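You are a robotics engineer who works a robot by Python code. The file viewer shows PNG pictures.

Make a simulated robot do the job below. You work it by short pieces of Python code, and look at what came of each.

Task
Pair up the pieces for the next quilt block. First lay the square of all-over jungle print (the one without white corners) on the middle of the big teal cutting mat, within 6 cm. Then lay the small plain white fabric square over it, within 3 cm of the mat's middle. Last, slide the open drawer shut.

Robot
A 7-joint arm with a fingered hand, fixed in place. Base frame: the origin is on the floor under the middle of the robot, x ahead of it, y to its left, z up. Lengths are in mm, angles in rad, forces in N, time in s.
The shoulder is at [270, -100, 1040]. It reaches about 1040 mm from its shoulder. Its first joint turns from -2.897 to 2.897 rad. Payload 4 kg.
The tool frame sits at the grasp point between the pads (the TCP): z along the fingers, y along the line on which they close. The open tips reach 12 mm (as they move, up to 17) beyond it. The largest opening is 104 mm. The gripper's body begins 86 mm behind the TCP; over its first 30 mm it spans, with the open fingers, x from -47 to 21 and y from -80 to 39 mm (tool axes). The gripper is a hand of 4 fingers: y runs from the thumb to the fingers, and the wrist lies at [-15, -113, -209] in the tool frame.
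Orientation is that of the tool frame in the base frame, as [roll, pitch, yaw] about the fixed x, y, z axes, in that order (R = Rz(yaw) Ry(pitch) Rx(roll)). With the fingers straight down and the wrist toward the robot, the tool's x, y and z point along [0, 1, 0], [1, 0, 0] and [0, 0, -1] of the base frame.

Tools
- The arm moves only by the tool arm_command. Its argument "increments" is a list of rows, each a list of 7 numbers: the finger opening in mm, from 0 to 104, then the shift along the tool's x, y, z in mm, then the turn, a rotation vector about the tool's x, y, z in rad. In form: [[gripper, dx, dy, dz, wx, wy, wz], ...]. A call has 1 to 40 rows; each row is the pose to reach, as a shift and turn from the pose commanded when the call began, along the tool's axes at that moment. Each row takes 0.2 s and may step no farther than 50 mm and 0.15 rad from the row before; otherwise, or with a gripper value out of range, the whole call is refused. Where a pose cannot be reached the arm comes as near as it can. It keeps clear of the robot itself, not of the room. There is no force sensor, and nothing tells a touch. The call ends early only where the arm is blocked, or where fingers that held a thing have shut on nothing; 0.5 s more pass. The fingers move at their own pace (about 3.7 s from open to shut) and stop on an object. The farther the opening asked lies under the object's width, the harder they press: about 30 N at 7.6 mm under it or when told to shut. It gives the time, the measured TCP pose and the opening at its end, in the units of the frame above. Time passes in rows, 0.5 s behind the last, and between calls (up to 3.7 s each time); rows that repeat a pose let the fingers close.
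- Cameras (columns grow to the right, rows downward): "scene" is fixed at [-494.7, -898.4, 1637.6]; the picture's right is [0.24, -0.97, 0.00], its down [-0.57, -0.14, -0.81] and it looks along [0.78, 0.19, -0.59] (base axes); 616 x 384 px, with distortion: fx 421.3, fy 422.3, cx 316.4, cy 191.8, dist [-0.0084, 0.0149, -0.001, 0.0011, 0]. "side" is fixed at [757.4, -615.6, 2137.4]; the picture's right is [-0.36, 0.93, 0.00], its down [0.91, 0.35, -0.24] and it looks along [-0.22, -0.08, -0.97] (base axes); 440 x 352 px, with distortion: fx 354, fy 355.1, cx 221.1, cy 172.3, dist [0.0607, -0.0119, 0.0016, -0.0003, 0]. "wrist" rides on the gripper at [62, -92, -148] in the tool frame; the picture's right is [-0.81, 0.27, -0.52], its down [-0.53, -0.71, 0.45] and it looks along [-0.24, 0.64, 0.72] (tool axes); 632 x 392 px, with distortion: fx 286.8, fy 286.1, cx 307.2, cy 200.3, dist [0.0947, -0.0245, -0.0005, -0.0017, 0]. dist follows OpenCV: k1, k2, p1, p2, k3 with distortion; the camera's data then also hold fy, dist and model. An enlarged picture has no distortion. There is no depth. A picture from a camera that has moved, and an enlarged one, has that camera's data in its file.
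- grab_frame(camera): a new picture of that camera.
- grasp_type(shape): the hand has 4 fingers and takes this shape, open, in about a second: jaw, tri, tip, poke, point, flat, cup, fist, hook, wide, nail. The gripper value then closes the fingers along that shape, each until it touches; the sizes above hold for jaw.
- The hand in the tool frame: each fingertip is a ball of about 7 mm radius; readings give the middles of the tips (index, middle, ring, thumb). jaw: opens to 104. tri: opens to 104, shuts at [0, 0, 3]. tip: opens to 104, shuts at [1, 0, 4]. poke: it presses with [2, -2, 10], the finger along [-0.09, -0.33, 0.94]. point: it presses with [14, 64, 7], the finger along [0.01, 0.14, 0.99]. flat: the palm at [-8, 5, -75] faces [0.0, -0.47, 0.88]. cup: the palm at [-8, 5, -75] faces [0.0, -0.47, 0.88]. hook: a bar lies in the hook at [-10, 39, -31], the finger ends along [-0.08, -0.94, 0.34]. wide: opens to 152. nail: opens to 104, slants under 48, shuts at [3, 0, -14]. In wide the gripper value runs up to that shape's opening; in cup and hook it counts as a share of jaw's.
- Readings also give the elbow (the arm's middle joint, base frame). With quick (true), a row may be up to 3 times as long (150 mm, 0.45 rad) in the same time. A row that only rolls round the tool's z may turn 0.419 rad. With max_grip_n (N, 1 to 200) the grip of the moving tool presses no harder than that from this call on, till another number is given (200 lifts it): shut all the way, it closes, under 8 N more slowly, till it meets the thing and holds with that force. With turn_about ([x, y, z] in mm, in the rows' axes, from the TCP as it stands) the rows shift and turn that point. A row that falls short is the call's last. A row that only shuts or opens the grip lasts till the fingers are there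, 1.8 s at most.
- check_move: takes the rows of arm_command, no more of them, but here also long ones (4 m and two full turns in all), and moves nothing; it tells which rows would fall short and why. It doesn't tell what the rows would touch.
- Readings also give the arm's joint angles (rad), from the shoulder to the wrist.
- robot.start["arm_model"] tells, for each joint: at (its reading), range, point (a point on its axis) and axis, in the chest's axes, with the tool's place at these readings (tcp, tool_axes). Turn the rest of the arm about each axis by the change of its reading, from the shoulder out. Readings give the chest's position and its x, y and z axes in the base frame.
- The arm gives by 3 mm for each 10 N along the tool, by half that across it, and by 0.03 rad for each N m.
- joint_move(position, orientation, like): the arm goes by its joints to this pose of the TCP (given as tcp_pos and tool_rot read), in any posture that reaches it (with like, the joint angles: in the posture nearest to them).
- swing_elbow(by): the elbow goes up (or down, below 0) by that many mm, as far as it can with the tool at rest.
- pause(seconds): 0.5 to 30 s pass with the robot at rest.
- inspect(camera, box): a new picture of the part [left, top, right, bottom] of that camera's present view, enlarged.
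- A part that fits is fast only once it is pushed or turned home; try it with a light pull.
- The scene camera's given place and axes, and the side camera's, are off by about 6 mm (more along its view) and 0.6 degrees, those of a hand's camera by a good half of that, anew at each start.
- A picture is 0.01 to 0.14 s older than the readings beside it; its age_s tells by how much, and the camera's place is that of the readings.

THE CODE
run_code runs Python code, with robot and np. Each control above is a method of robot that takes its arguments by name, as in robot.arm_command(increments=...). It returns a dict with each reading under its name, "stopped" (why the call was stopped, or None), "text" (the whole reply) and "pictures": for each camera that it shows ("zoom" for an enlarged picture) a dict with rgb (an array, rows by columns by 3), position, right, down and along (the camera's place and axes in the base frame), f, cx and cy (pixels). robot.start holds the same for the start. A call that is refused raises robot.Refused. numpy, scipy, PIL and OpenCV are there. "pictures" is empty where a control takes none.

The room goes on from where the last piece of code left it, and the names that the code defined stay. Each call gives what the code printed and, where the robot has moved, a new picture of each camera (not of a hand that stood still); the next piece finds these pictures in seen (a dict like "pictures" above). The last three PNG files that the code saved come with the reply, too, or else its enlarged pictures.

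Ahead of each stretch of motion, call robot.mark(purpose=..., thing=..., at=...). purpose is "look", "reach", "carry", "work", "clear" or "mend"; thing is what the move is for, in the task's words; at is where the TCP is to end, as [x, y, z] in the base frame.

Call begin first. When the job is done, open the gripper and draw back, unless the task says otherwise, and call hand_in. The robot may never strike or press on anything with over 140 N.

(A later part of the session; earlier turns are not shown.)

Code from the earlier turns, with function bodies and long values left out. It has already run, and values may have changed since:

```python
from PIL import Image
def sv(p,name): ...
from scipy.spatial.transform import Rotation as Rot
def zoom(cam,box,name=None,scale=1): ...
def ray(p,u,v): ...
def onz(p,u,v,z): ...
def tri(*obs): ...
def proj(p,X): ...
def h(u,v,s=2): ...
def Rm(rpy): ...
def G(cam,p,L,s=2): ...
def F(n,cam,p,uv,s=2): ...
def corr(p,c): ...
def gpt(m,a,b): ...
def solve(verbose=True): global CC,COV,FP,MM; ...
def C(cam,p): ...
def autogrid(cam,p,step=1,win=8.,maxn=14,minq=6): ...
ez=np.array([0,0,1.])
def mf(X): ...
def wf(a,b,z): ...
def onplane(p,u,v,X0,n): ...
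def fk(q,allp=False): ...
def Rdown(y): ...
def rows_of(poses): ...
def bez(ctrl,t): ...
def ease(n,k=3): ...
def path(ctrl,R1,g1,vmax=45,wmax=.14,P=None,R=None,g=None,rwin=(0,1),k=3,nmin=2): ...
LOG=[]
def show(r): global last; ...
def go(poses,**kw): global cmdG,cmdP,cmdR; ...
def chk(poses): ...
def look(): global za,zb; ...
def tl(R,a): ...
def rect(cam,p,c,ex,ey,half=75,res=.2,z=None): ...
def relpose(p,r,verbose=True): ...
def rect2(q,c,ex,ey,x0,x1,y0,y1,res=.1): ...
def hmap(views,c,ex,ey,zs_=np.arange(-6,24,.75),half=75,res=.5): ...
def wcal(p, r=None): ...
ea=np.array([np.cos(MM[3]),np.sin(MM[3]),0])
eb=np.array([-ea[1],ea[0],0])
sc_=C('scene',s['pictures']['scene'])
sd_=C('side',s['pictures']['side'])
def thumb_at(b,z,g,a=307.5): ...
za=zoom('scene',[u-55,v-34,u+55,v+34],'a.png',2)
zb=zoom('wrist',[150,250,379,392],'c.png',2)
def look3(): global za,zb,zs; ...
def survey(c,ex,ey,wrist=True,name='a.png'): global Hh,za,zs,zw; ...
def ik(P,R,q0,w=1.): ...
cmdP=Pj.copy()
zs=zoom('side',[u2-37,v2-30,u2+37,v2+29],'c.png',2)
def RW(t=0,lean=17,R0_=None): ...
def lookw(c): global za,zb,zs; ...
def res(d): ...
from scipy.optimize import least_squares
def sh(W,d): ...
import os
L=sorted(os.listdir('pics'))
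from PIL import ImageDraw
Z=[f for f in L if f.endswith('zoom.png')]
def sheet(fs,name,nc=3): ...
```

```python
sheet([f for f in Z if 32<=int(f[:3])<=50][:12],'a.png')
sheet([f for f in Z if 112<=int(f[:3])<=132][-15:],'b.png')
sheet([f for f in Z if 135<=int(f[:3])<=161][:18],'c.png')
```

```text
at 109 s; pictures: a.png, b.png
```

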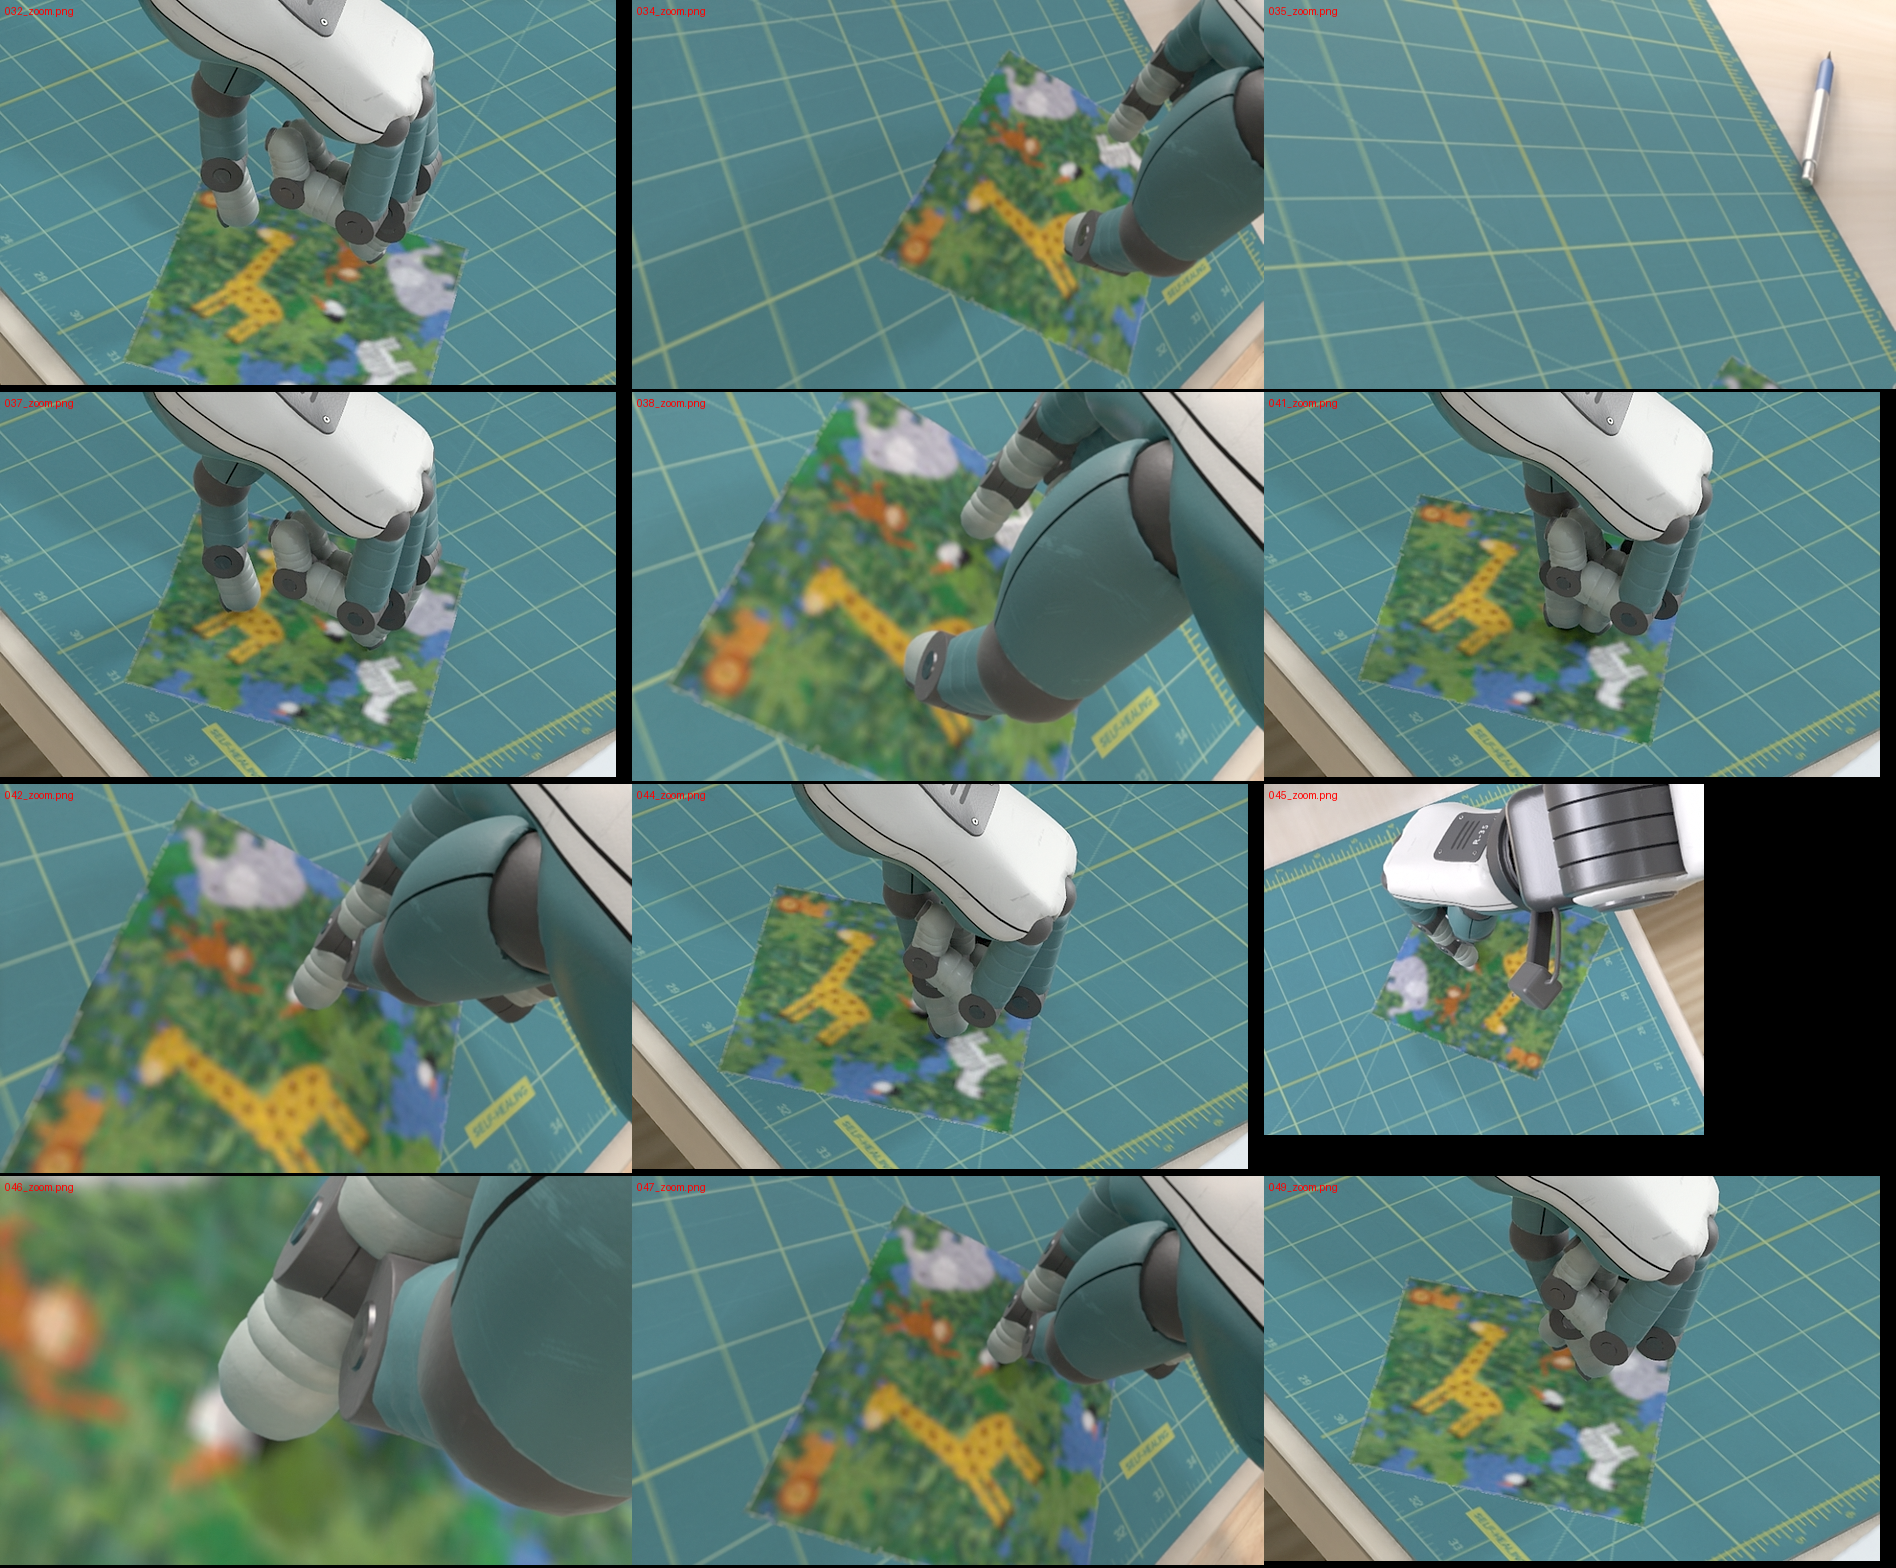

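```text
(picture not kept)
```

```python
sheet([f for f in Z if 135<=int(f[:3])<=150][:12],'a.png')
sheet([f for f in Z if 153<=int(f[:3])<=169][:12],'b.png')
```

```text
at 109 s; pictures: a.png, b.png
```

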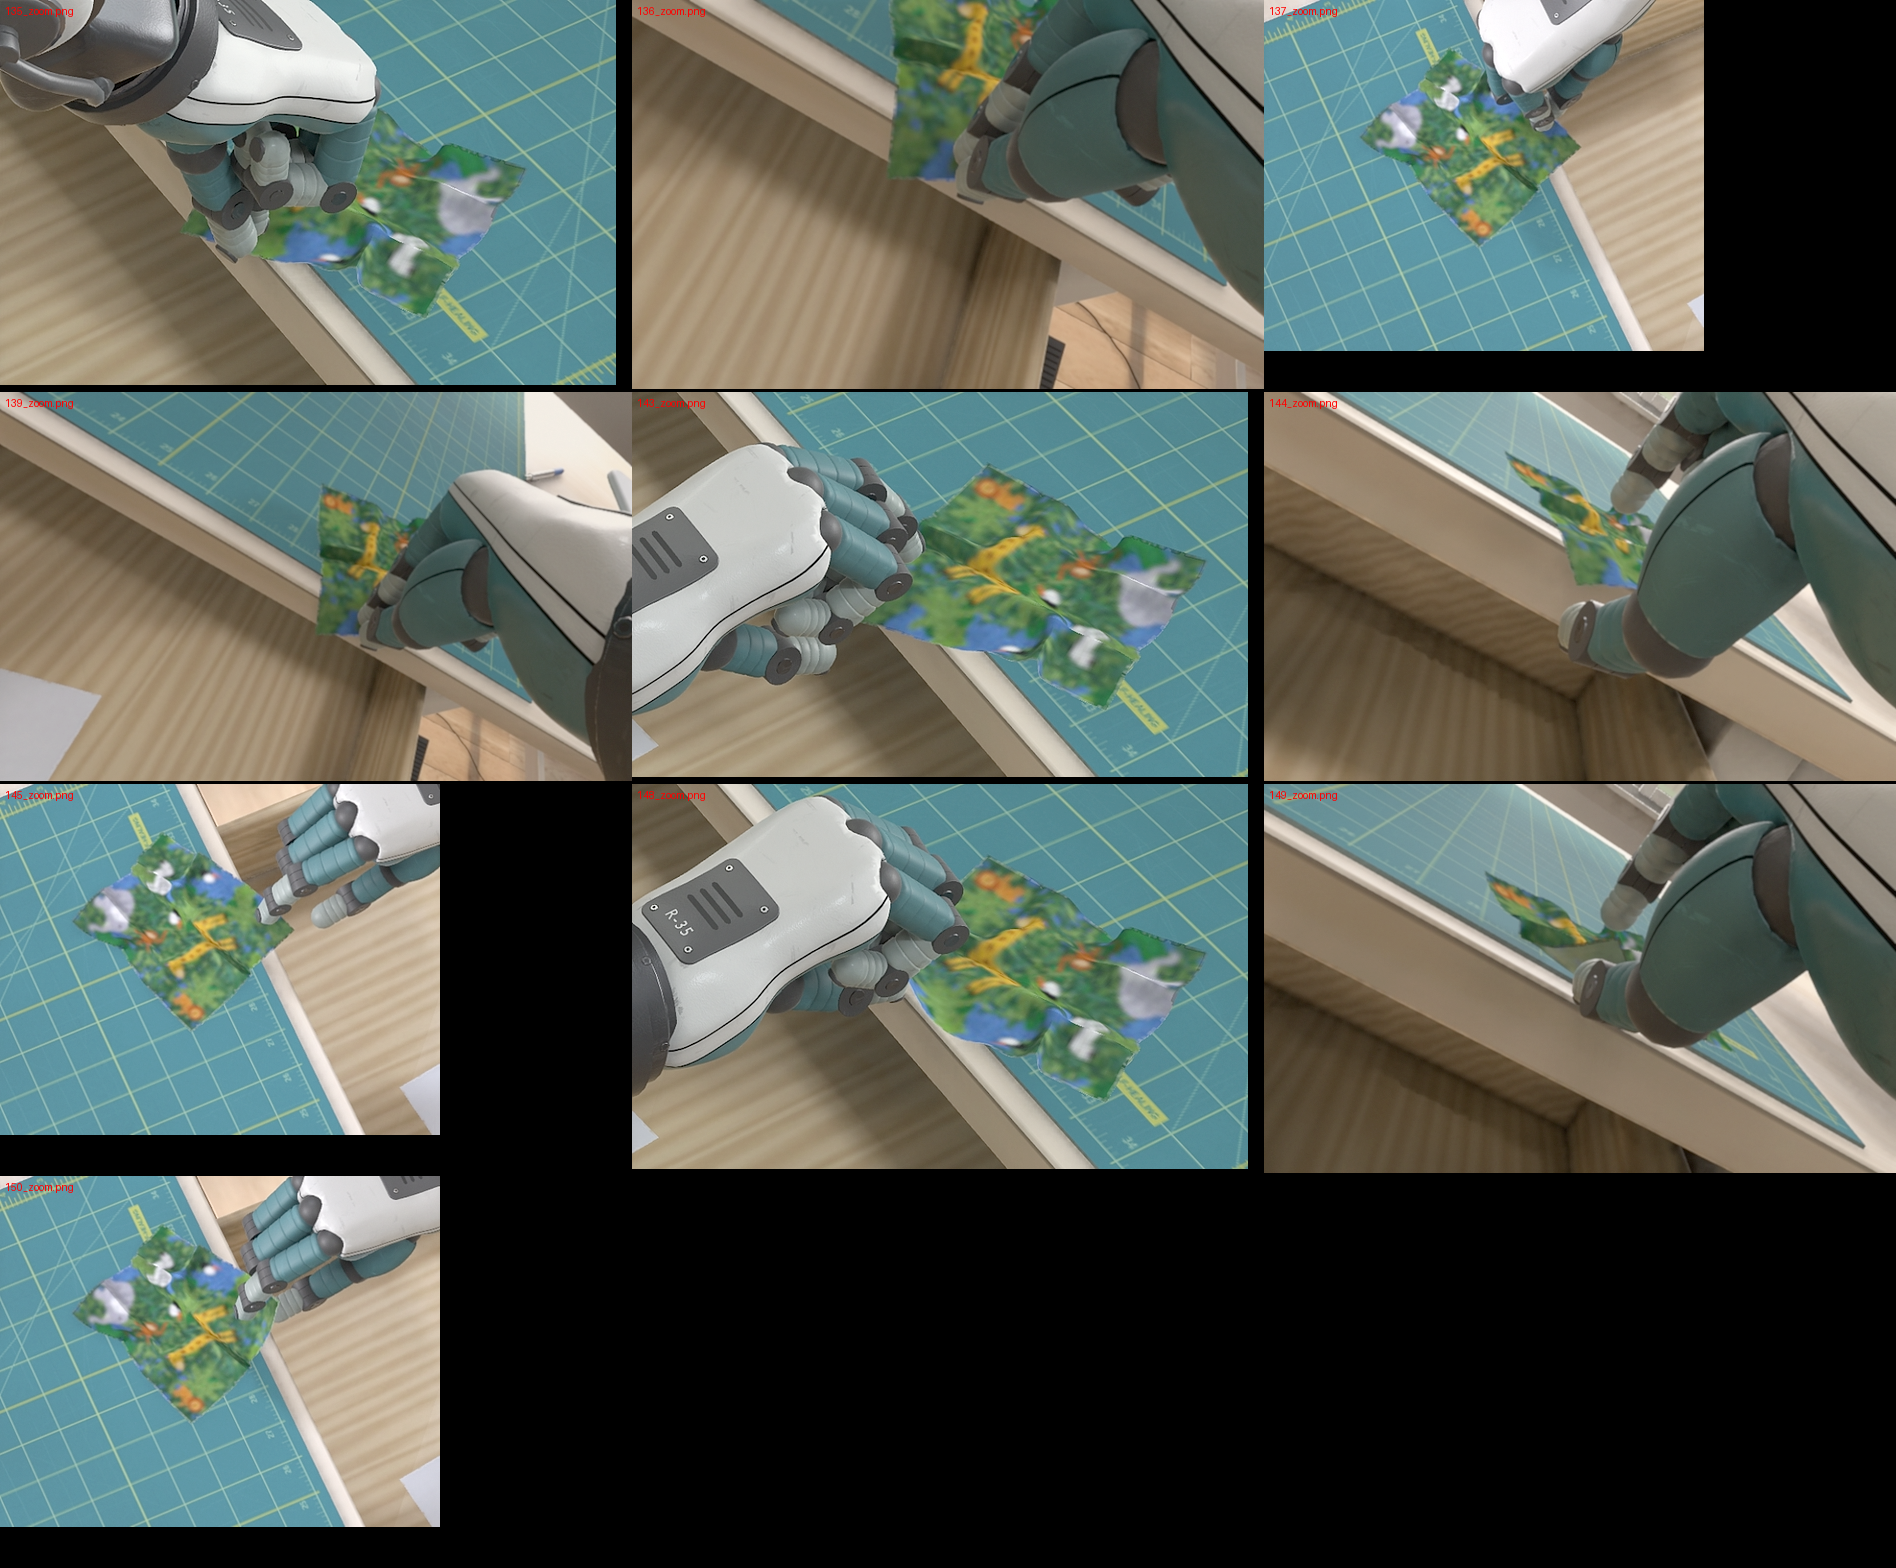

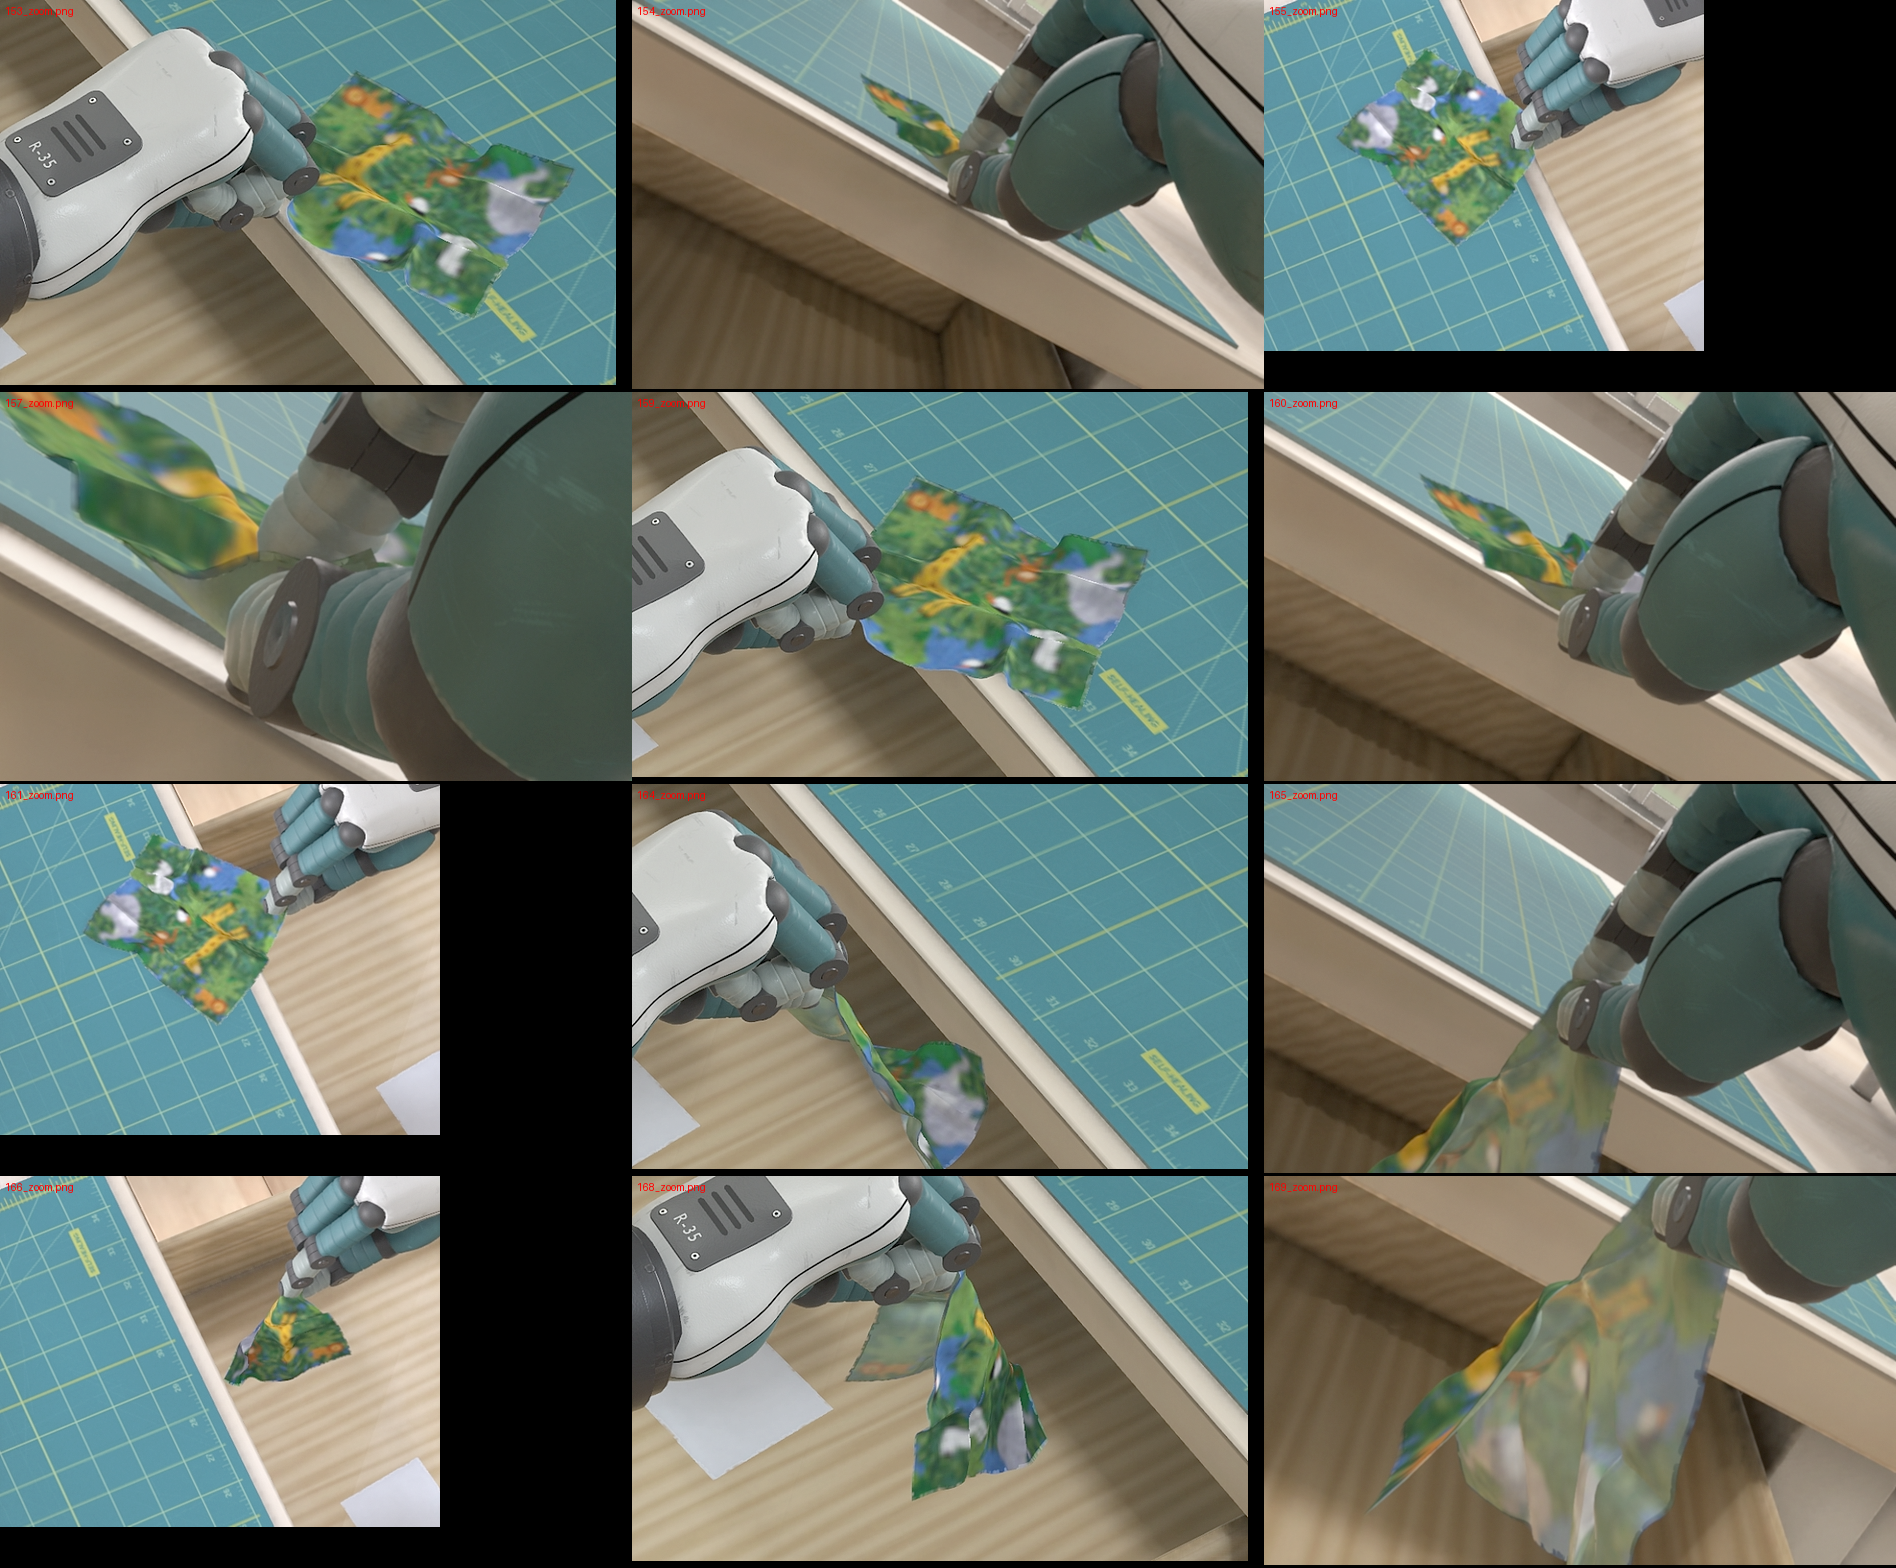

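```python
for i in (1,2,3,6,7,8,10,11,12,13,18,19,30,31,32,33,35,36,37):
    P,R,g,r=LOG[i];Rr=Rm(r['tool_rot'])
    print(i,r['shape'],g,'tilt',round(-R[2,1],3),'err',(np.array(r['tcp_pos'])-P).round(1),'z',r['tcp_pos'][2],'rot',Rot.from_matrix(R.T@Rr).as_rotvec(),r['fingertips'][0],r['fingertips'][3])
A=C('scene',za)
for uv in ((516,376),(680,553),(919,411)): print(mf(onz(A,*h(*uv),782.1)))
S=C('side',zs)
for uv in ((249,355),(352,505)): print(mf(onz(S,*h(*uv),782.1)))
```

```text
1 tip 35.999999999999986 tilt -0.0 err [0.4 3.  2.6] z 962.8 rot [-0.002 -0.003 -0.002] [-0.6, 25.0, 3.4] [-0.3, -26.0, 4.4]
2 tip 36 tilt -0.0 err [-0.1  1.   5.8] z 928.5 rot [-0.002 -0.001 -0.002] [-0.6, 25.0, 3.4] [-0.1, -26.1, 2.9]
3 tip 0 tilt 0.055 err [ 0.6 -0.7  6.8] z 929.5 rot [-0.009  0.003 -0.002] [0.7, 10.9, 4.7] [-1.3, -2.3, 3.5]
6 jaw 44 tilt -0.0 err [-0.3  1.6  1.8] z 934.5 rot [ 0.005 -0.001 -0.002] [5.8, 29.5, 4.2] [0.8, -30.0, 3.2]
7 jaw 28 tilt -0.037 err [-1.1  0.7  3.9] z 926.6 rot [-0.002  0.004 -0.   ] [6.2, 19.3, 4.1] [-0.2, -14.7, 1.5]
8 jaw 0 tilt -0.05 err [1.  1.  4.6] z 927.3 rot [-0.003  0.    -0.002] [6.2, 4.2, 4.9] [-1.0, -0.5, 2.5]
10 jaw 32.0 tilt -0.015 err [-2.7  0.   1.9] z 936.6 rot [-0.002  0.001  0.004] [5.9, 23.6, 4.7] [-0.1, -22.7, 1.5]
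11 jaw 47 tilt -0.03 err [-0.1  1.5  4.4] z 929.4 rot [ 0.003  0.003 -0.003] [5.5, 30.2, 4.1] [0.3, -34.6, 3.1]
12 jaw 59 tilt 0.008 err [-2.2  1.6  3.2] z 926.4 rot [-0.002 -0.002 -0.   ] [5.9, 41.1, 4.3] [-1.1, -37.4, 3.0]
13 jaw 45 tilt -0.0 err [-1.   1.3  1.1] z 956.3 rot [ 0.004 -0.    -0.002] [6.0, 30.2, 3.5] [0.1, -27.9, 2.9]
18 tip 0 tilt -0.03 err [-1.2  1.   1.3] z 927.1 rot [ 0.003 -0.001  0.002] [1.4, 7.2, 5.0] [-1.7, -2.0, 3.3]
19 tip 0 tilt -0.03 err [-1.1  2.9  2.5] z 928.3 rot [ 0.003 -0.001  0.   ] [1.4, 7.2, 5.0] [-1.6, -3.5, 2.2]
30 tip 24.0 tilt -0.0 err [ 0.2 -0.4 -1.4] z 969.6 rot [-0.001  0.001 -0.003] [0.2, 17.9, 4.0] [0.5, -20.5, 2.8]
31 tip 24 tilt -0.0 err [-0.4 -0.3  3.6] z 928.4 rot [-0.001 -0.001 -0.003] [0.2, 17.9, 4.0] [-1.0, -20.3, 2.8]
32 tip 32 tilt -0.0 err [0.4 0.4 2.9] z 927.5 rot [-0.003  0.001 -0.003] [-0.1, 23.0, 3.1] [0.8, -24.6, 3.3]
33 tip 32 tilt -0.0 err [0.8 0.4 0.1] z 974.9 rot [-0.003  0.001 -0.003] [-0.3, 23.5, 3.4] [1.0, -24.7, 3.8]
35 tip 28.0 tilt 0.06 err [ 0.1  1.3 -0.2] z 795.3 rot [ 0.001 -0.002  0.001] [0.1, 20.8, 4.4] [-0.1, -22.7, 3.1]
36 tip 28.0 tilt 0.06 err [-0.4 -0.9  1.4] z 796.1 rot [-0.    -0.001  0.   ] [0.1, 20.8, 4.4] [-0.1, -22.7, 3.1]
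37 tip 28.0 tilt 0.06 err [ 2.6 -1.7  4.6] z 796.8 rot [-0.008 -0.001  0.001] [-0.7, 22.2, 3.5] [-0.1, -22.7, 3.1]
[ 166.7 -452.   782.1]
[ 229.2 -443.   782.1]
[ 220.5 -380.4  782.1]
[ 220.3 -380.   782.1]
[ 157.4 -388.9  782.1]
at 109 s; pictures: none, as the robot has not moved
```

```python
ang=np.radians(8.1);uW=ea*np.cos(ang)+eb*np.sin(ang);uW/=np.linalg.norm(uW)
RP=Rdown(uW);cW=wf(193.45,-416.05,799.5)
robot.mark(purpose='mend',thing='small plain white fabric square',at=cW.tolist())
ps=path([cmdP+ez*18,cW+ez*12,cW],RP,38,vmax=12,wmax=.11,rwin=(.15,.95),k=2)
for p in ps: print(mf(p[0]),mf(p[0]+p[1]@np.array([62,-92,-148])),(p[0]+p[1]@np.array([0,-25,3]))[2].round(1),(p[0]+p[1]@np.array([0,25,4]))[2].round(1))
chk(ps);go(ps,max_grip_n=30)
lookw(wf(193,-420,782))
```

```text
[ 164.9 -413.7  794.7] [  41.3 -364.9  923.4] 793.4 789.4
[ 166.7 -413.8  799.5] [  44.2 -364.7  929.1] 798.0 794.3
[ 171.1 -414.2  804.1] [  53.2 -364.2  937.5] 802.1 799.3
[ 177.  -414.7  806.7] [  63.7 -364.3  943.9] 804.2 802.2
[ 183.3 -415.2  807.3] [  74.8 -365.   948.3] 804.5 803.1
[ 189.5 -415.7  805.7] [  85.6 -366.2  950.5] 802.7 801.6
[ 193. -416.  802.] [  92.8 -367.5  949.7] 799.0 798.0
[ 193.5 -416.   799.5] [  93.6 -367.6  947.5] 796.5 795.5
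8 every row is in reach
fingertips at the last pose, as now bent (base frame): [[198.0, -651.0, 796.0], [207.0, -625.0, 847.0], [196.0, -613.0, 855.0], [225.0, -616.0, 797.0]]
time_s: 110.7
tcp_pos: [212.6, -633.7, 801.5]
tool_rot: [-3.142, 0.002, -0.647]
finger_gap: 38.2
shape: tip
fingertips: [[0.1, 26.0, 4.1], [-9.2, -3.5, -46.6], [-25.2, -7.4, -55.2], [0.1, -25.9, 3.2]]
joint angles: [-0.766, -0.965, -2.135, 2.211, -2.033, 1.082, 2.211]
elbow: [29.8, -374.6, 1262.8]
joints allow a turn about the tool's z of: [1.745, -2.094]
chest position: [271.3, -1.5, 1039.6]
chest axes: [[1.0, 0.0, -0.001], [0.0, 1.0, 0.0021], [0.001, -0.0021, 1.0]]
stopped None cmd [ 211.3 -633.7  799.5] err [1.3 0.  2. ] rot err [-0.    -0.002 -0.   ]
tips world [[197.0, -654.5, 797.4], [207.5, -625.4, 848.1], [197.1, -612.7, 856.7], [228.3, -613.1, 798.3]]
at 111 s; pictures: scene, wrist, side, a.png, b.png, c.png
```

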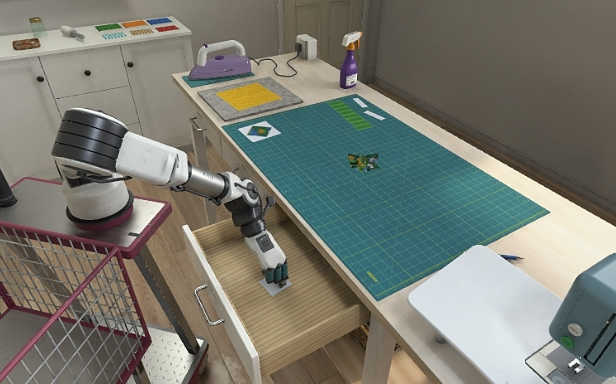

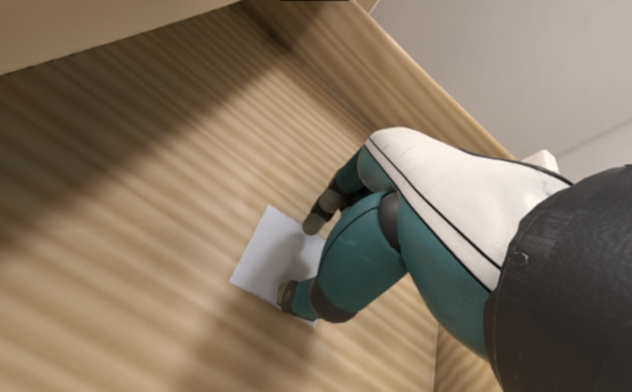

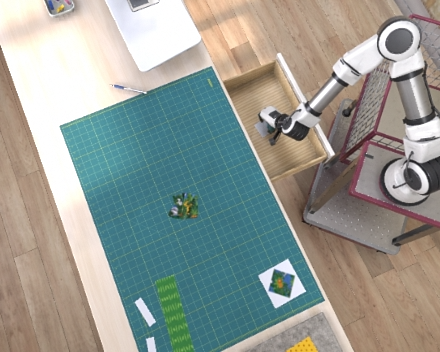

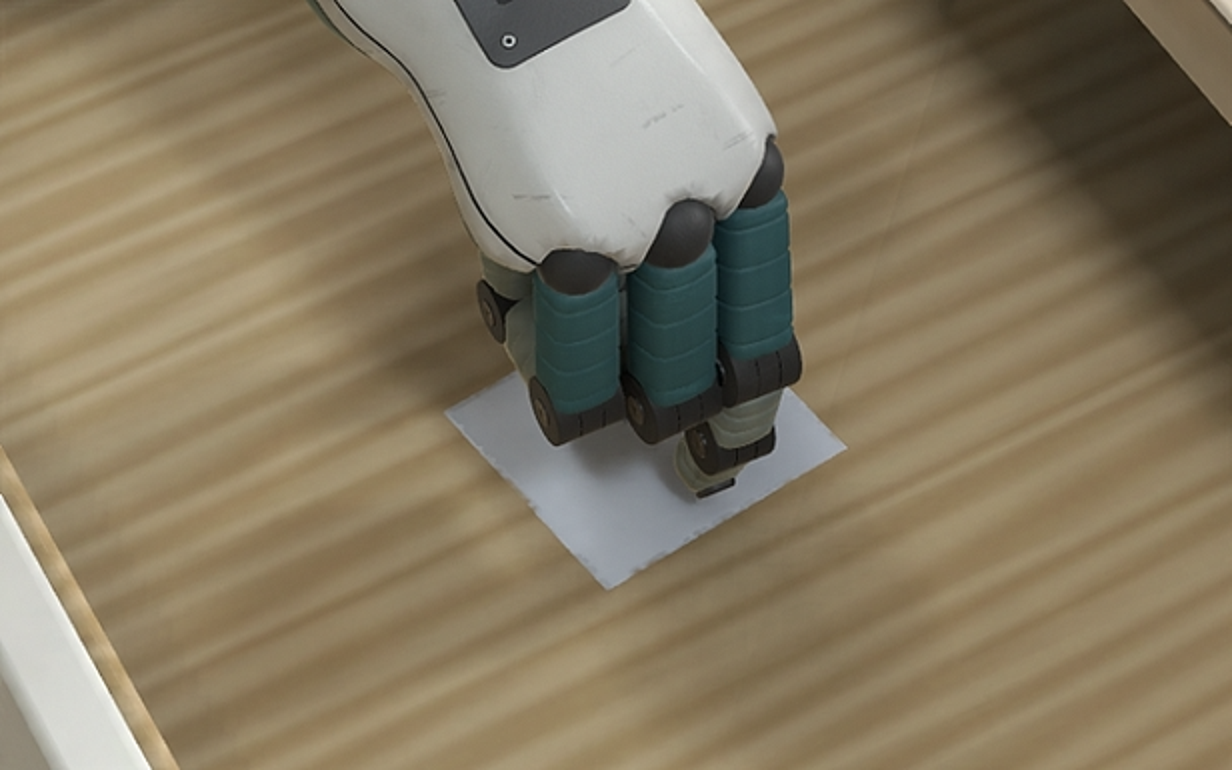

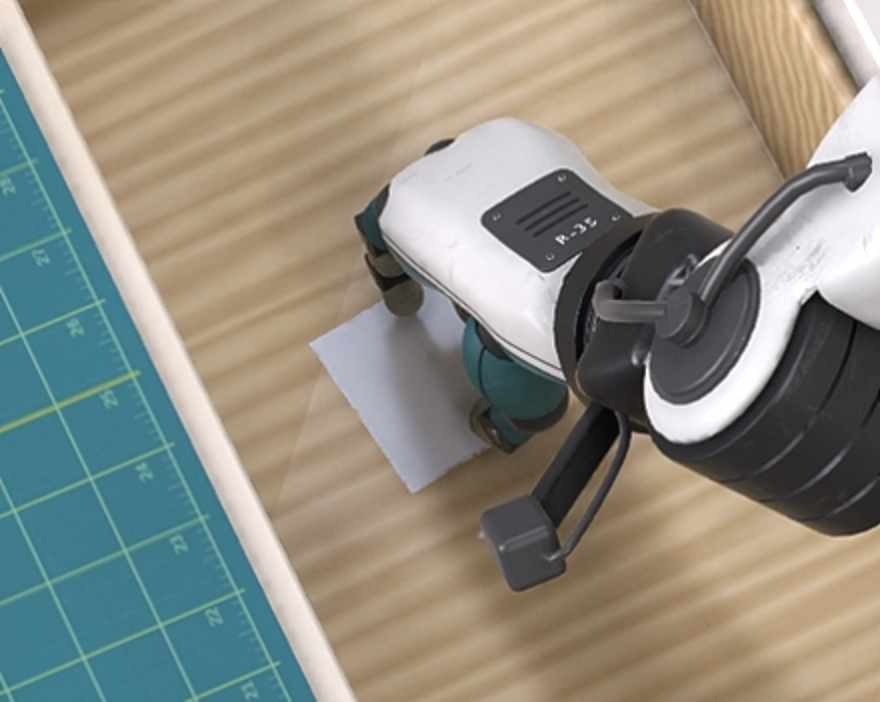

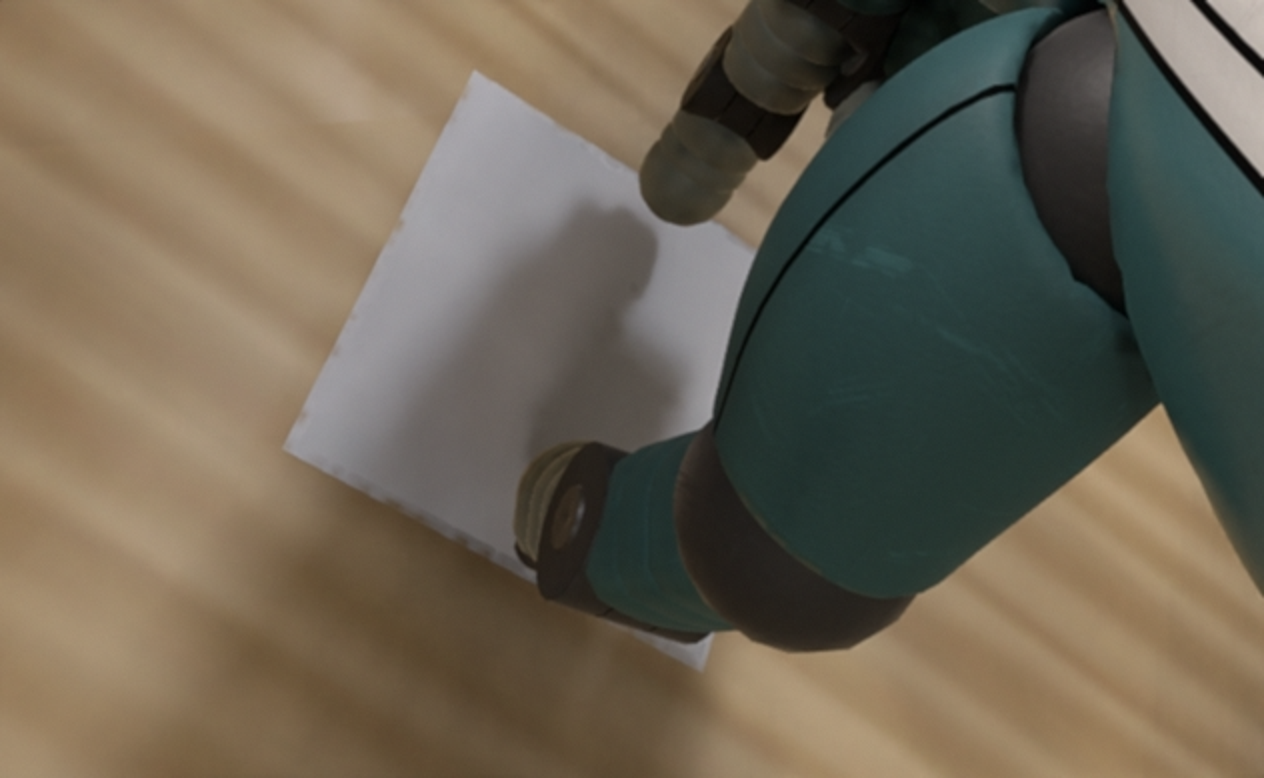

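```python
Wc3=np.array([wf(157.5,-389,782.1),wf(220.4,-380.2,782.1),wf(229.2,-443,782.1),wf(166.7,-452,782.1)])
W=C('wrist',zb);px=np.array([h(282,449),h(474,69),h(703,672)])
r=least_squares(lambda d:(proj(sh(W,d),Wc3[[0,1,3]])-px).ravel(),np.zeros(3));print('shift',r.x,r.fun.round(2))
Wb=sh(W,r.x);A=C('scene',za);S=C('side',zs)
vW=np.cross(ez,uW)
c0=wf(193.45,-416.05,782.1)
def cf(X): d=np.array(X)-c0;return np.array([d@uW,d@vW,d[2]]).round(1)
X,e=tri((Wb,*h(686,180)),(A,*h(702,464)),(S,*h(403,297)));print('index',X,e,cf(X))
X,e=tri((Wb,*h(576,503)),(S,*h(492,419)));print('thumb',X,e,cf(X))
for t in ([197.0, -654.5, 797.4],[228.3, -613.1, 798.3]):
    t=np.array(t)+r.x;print(cf(t),[((proj(c,t)+.5)*2-.5).round() for c in (Wb,A,S)])
```

```text
shift [-0.529  0.293 -0.117] [-0.39 -0.2  -0.15  0.5   0.57 -0.21]
index [ 194.8 -653.2  794.7] [0.5, 0.7, 0.6] [25.5 -1.4 12.6]
thumb [ 229.2 -611.4  802.1] [0.4, 0.4] [-28.6   0.8  20. ]
[25.2  0.5 15.2] [array([[683., 170.]]), array([[711., 450.]]), array([[401., 296.]])]
[-26.7   0.6  16.1] [array([[570., 498.]]), array([[574., 306.]]), array([[487., 418.]])]
at 111 s; pictures: none, as the robot has not moved
```

```python
pz=cW+uW*.5;pz[2]=790.5
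robot.mark(purpose='reach',thing='small plain white fabric square',at=pz.tolist())
ps=[(pz+ez*5,RP,38),(pz+ez*1.8,RP,38),(pz+ez*.4,RP,38),(pz,RP,38),(pz,RP,34.5),(pz,RP,31)]
go(ps)
lookw(wf(193,-420,782))
```

```text
time_s: 112.9
tcp_pos: [211.3, -634.8, 795.4]
tool_rot: [-3.142, 0.002, -0.646]
finger_gap: 30.1
shape: tip
fingertips: [[-0.6, 25.2, 4.3], [-8.5, -3.6, -47.4], [-25.2, -6.7, -55.7], [-0.8, -29.3, 4.3]]
joint angles: [-0.77, -0.979, -2.14, 2.208, -2.047, 1.087, 2.217]
elbow: [32.5, -375.0, 1257.3]
joints allow a turn about the tool's z of: [1.745, -2.094]
chest position: [271.3, -1.2, 1039.7]
chest axes: [[1.0, 0.0, -0.001], [0.0, 1.0, 0.0019], [0.001, -0.0019, 1.0]]
stopped in row 6: the held thing left the tool; the commanded pose is now the measured one
stopped stopped in row 6: the held thing left the tool; the commanded pose is now the measured one cmd [ 211.  -634.1  790.5] err [ 0.3 -0.7  4.9] rot err [-0.    -0.002 -0.001]
tips world [[195.6, -654.6, 791.1], [206.8, -626.9, 842.8], [195.3, -614.3, 851.1], [228.3, -610.9, 791.1]]
at 113 s; pictures: scene, wrist, side, a.png, b.png, c.png
```

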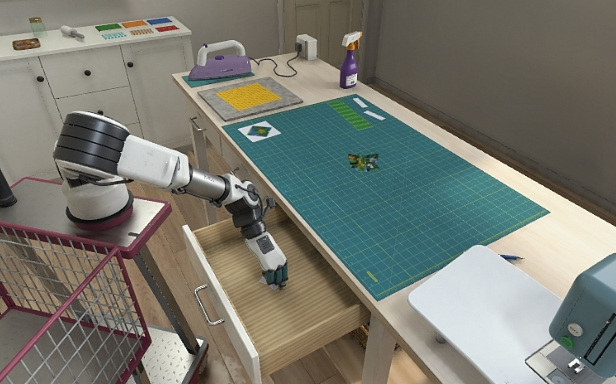

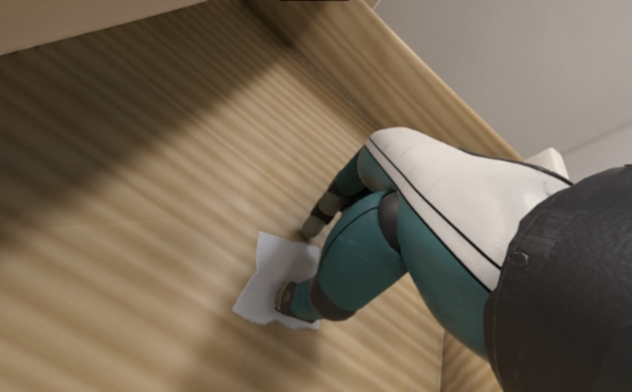

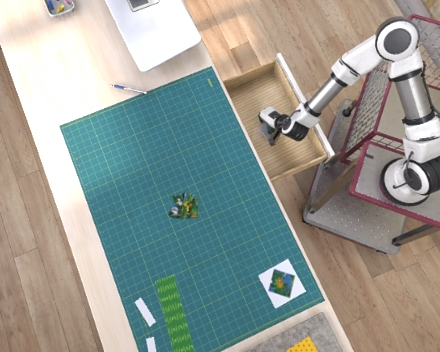

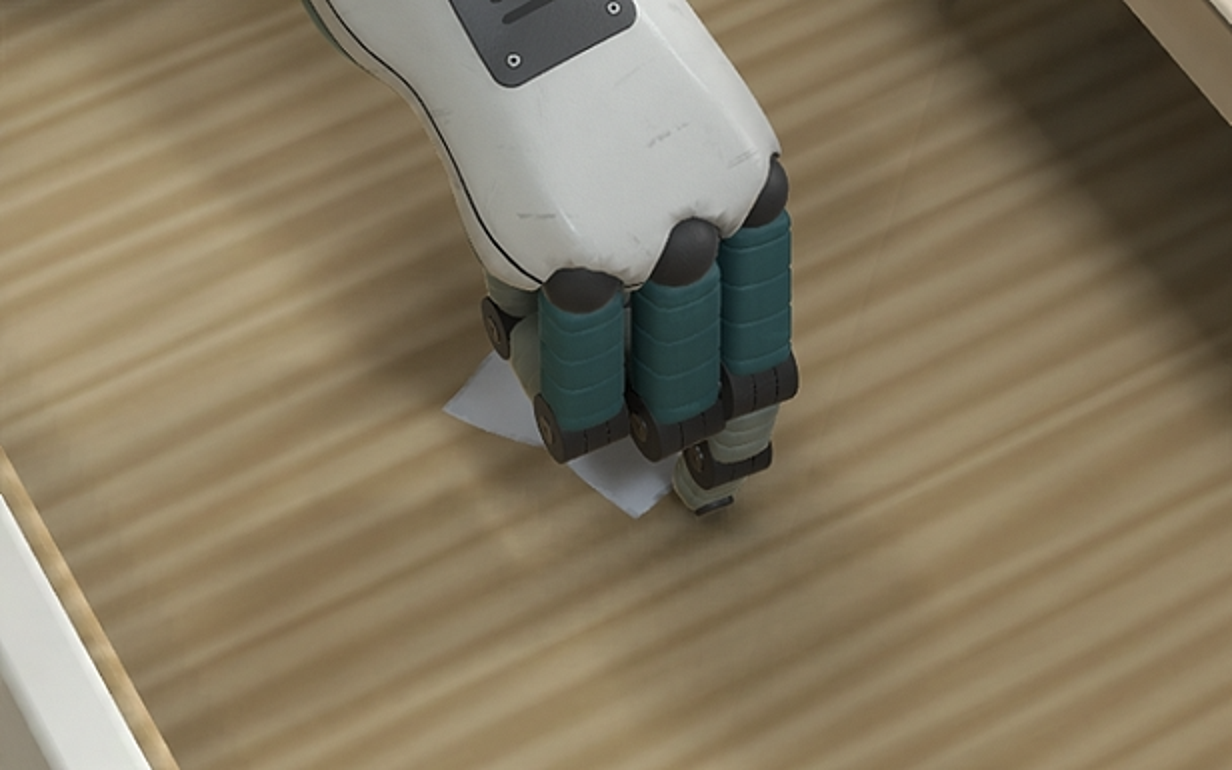

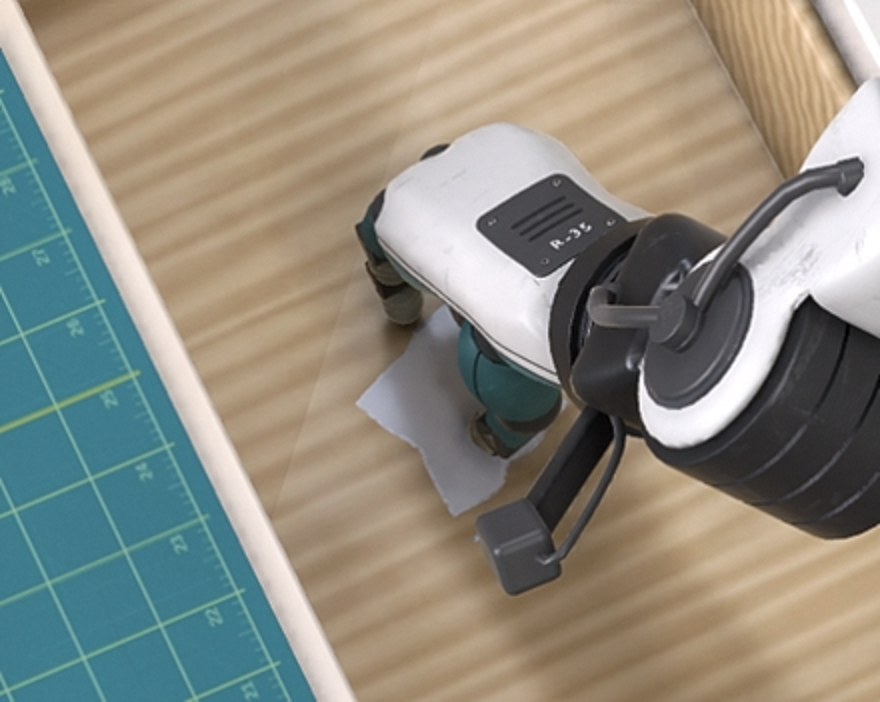

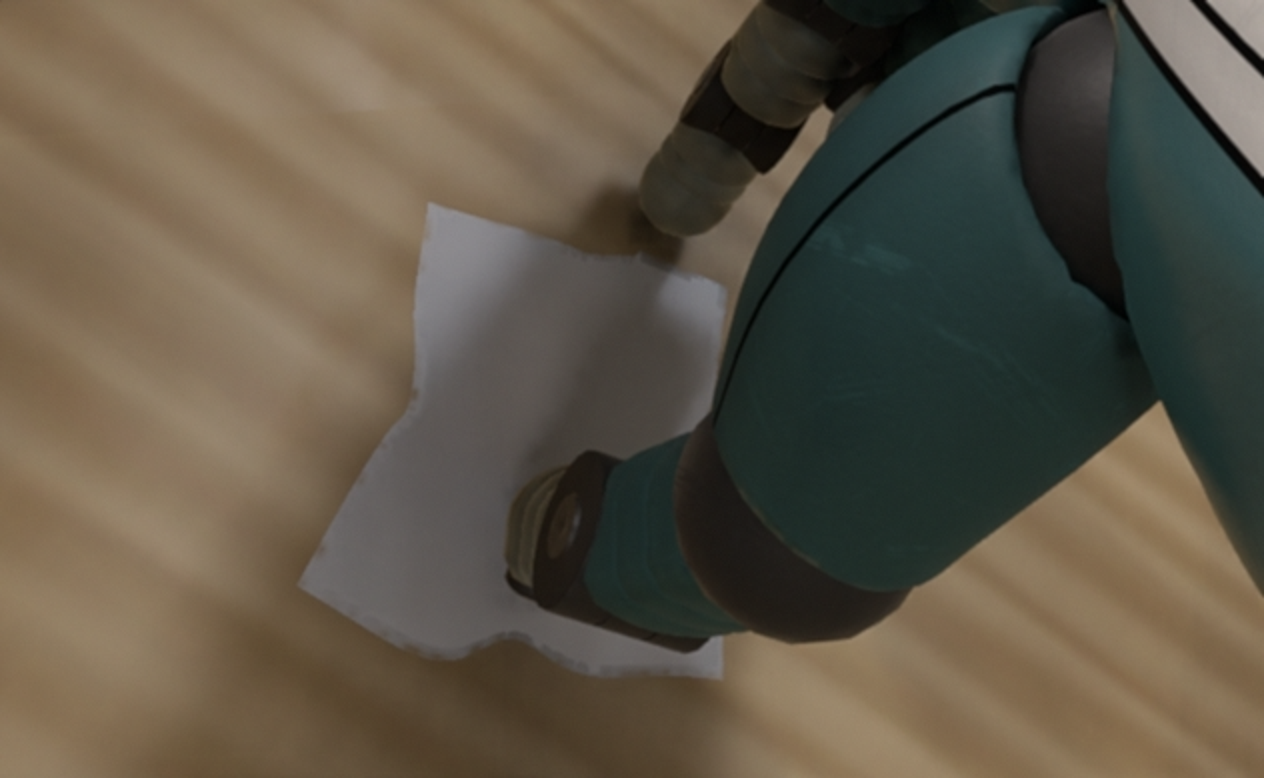

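```python
c=wf(180,-420,785)
u,v=proj(sc_,c)[0];u2,v2=proj(sd_,c)[0]
def br(z,name,gam=.7,s=2):
    a=np.asarray(z['rgb']).astype(float);a=255*np.clip(a/np.percentile(a,99.5),0,1)**gam
    Image.fromarray(a.astype(np.uint8)).resize((a.shape[1]*s,a.shape[0]*s),Image.BICUBIC).save(name)
rr=robot.inspect(camera='wrist',box=[215,215,345,340]);zb=rr['pictures']['zoom'];br(zb,'c.png',1);print(rr['text'])
za=zoom('scene',[u-28,v-18,u+28,v+17]);br(za,'a.png',.8)
zs=zoom('side',[u2-16,v2-13,u2+16,v2+13]);br(zs,'b.png',.8)
```

```text
3.17 times; it has an f, cx and cy of its own
at 113 s; pictures: c.png, a.png, b.png
```

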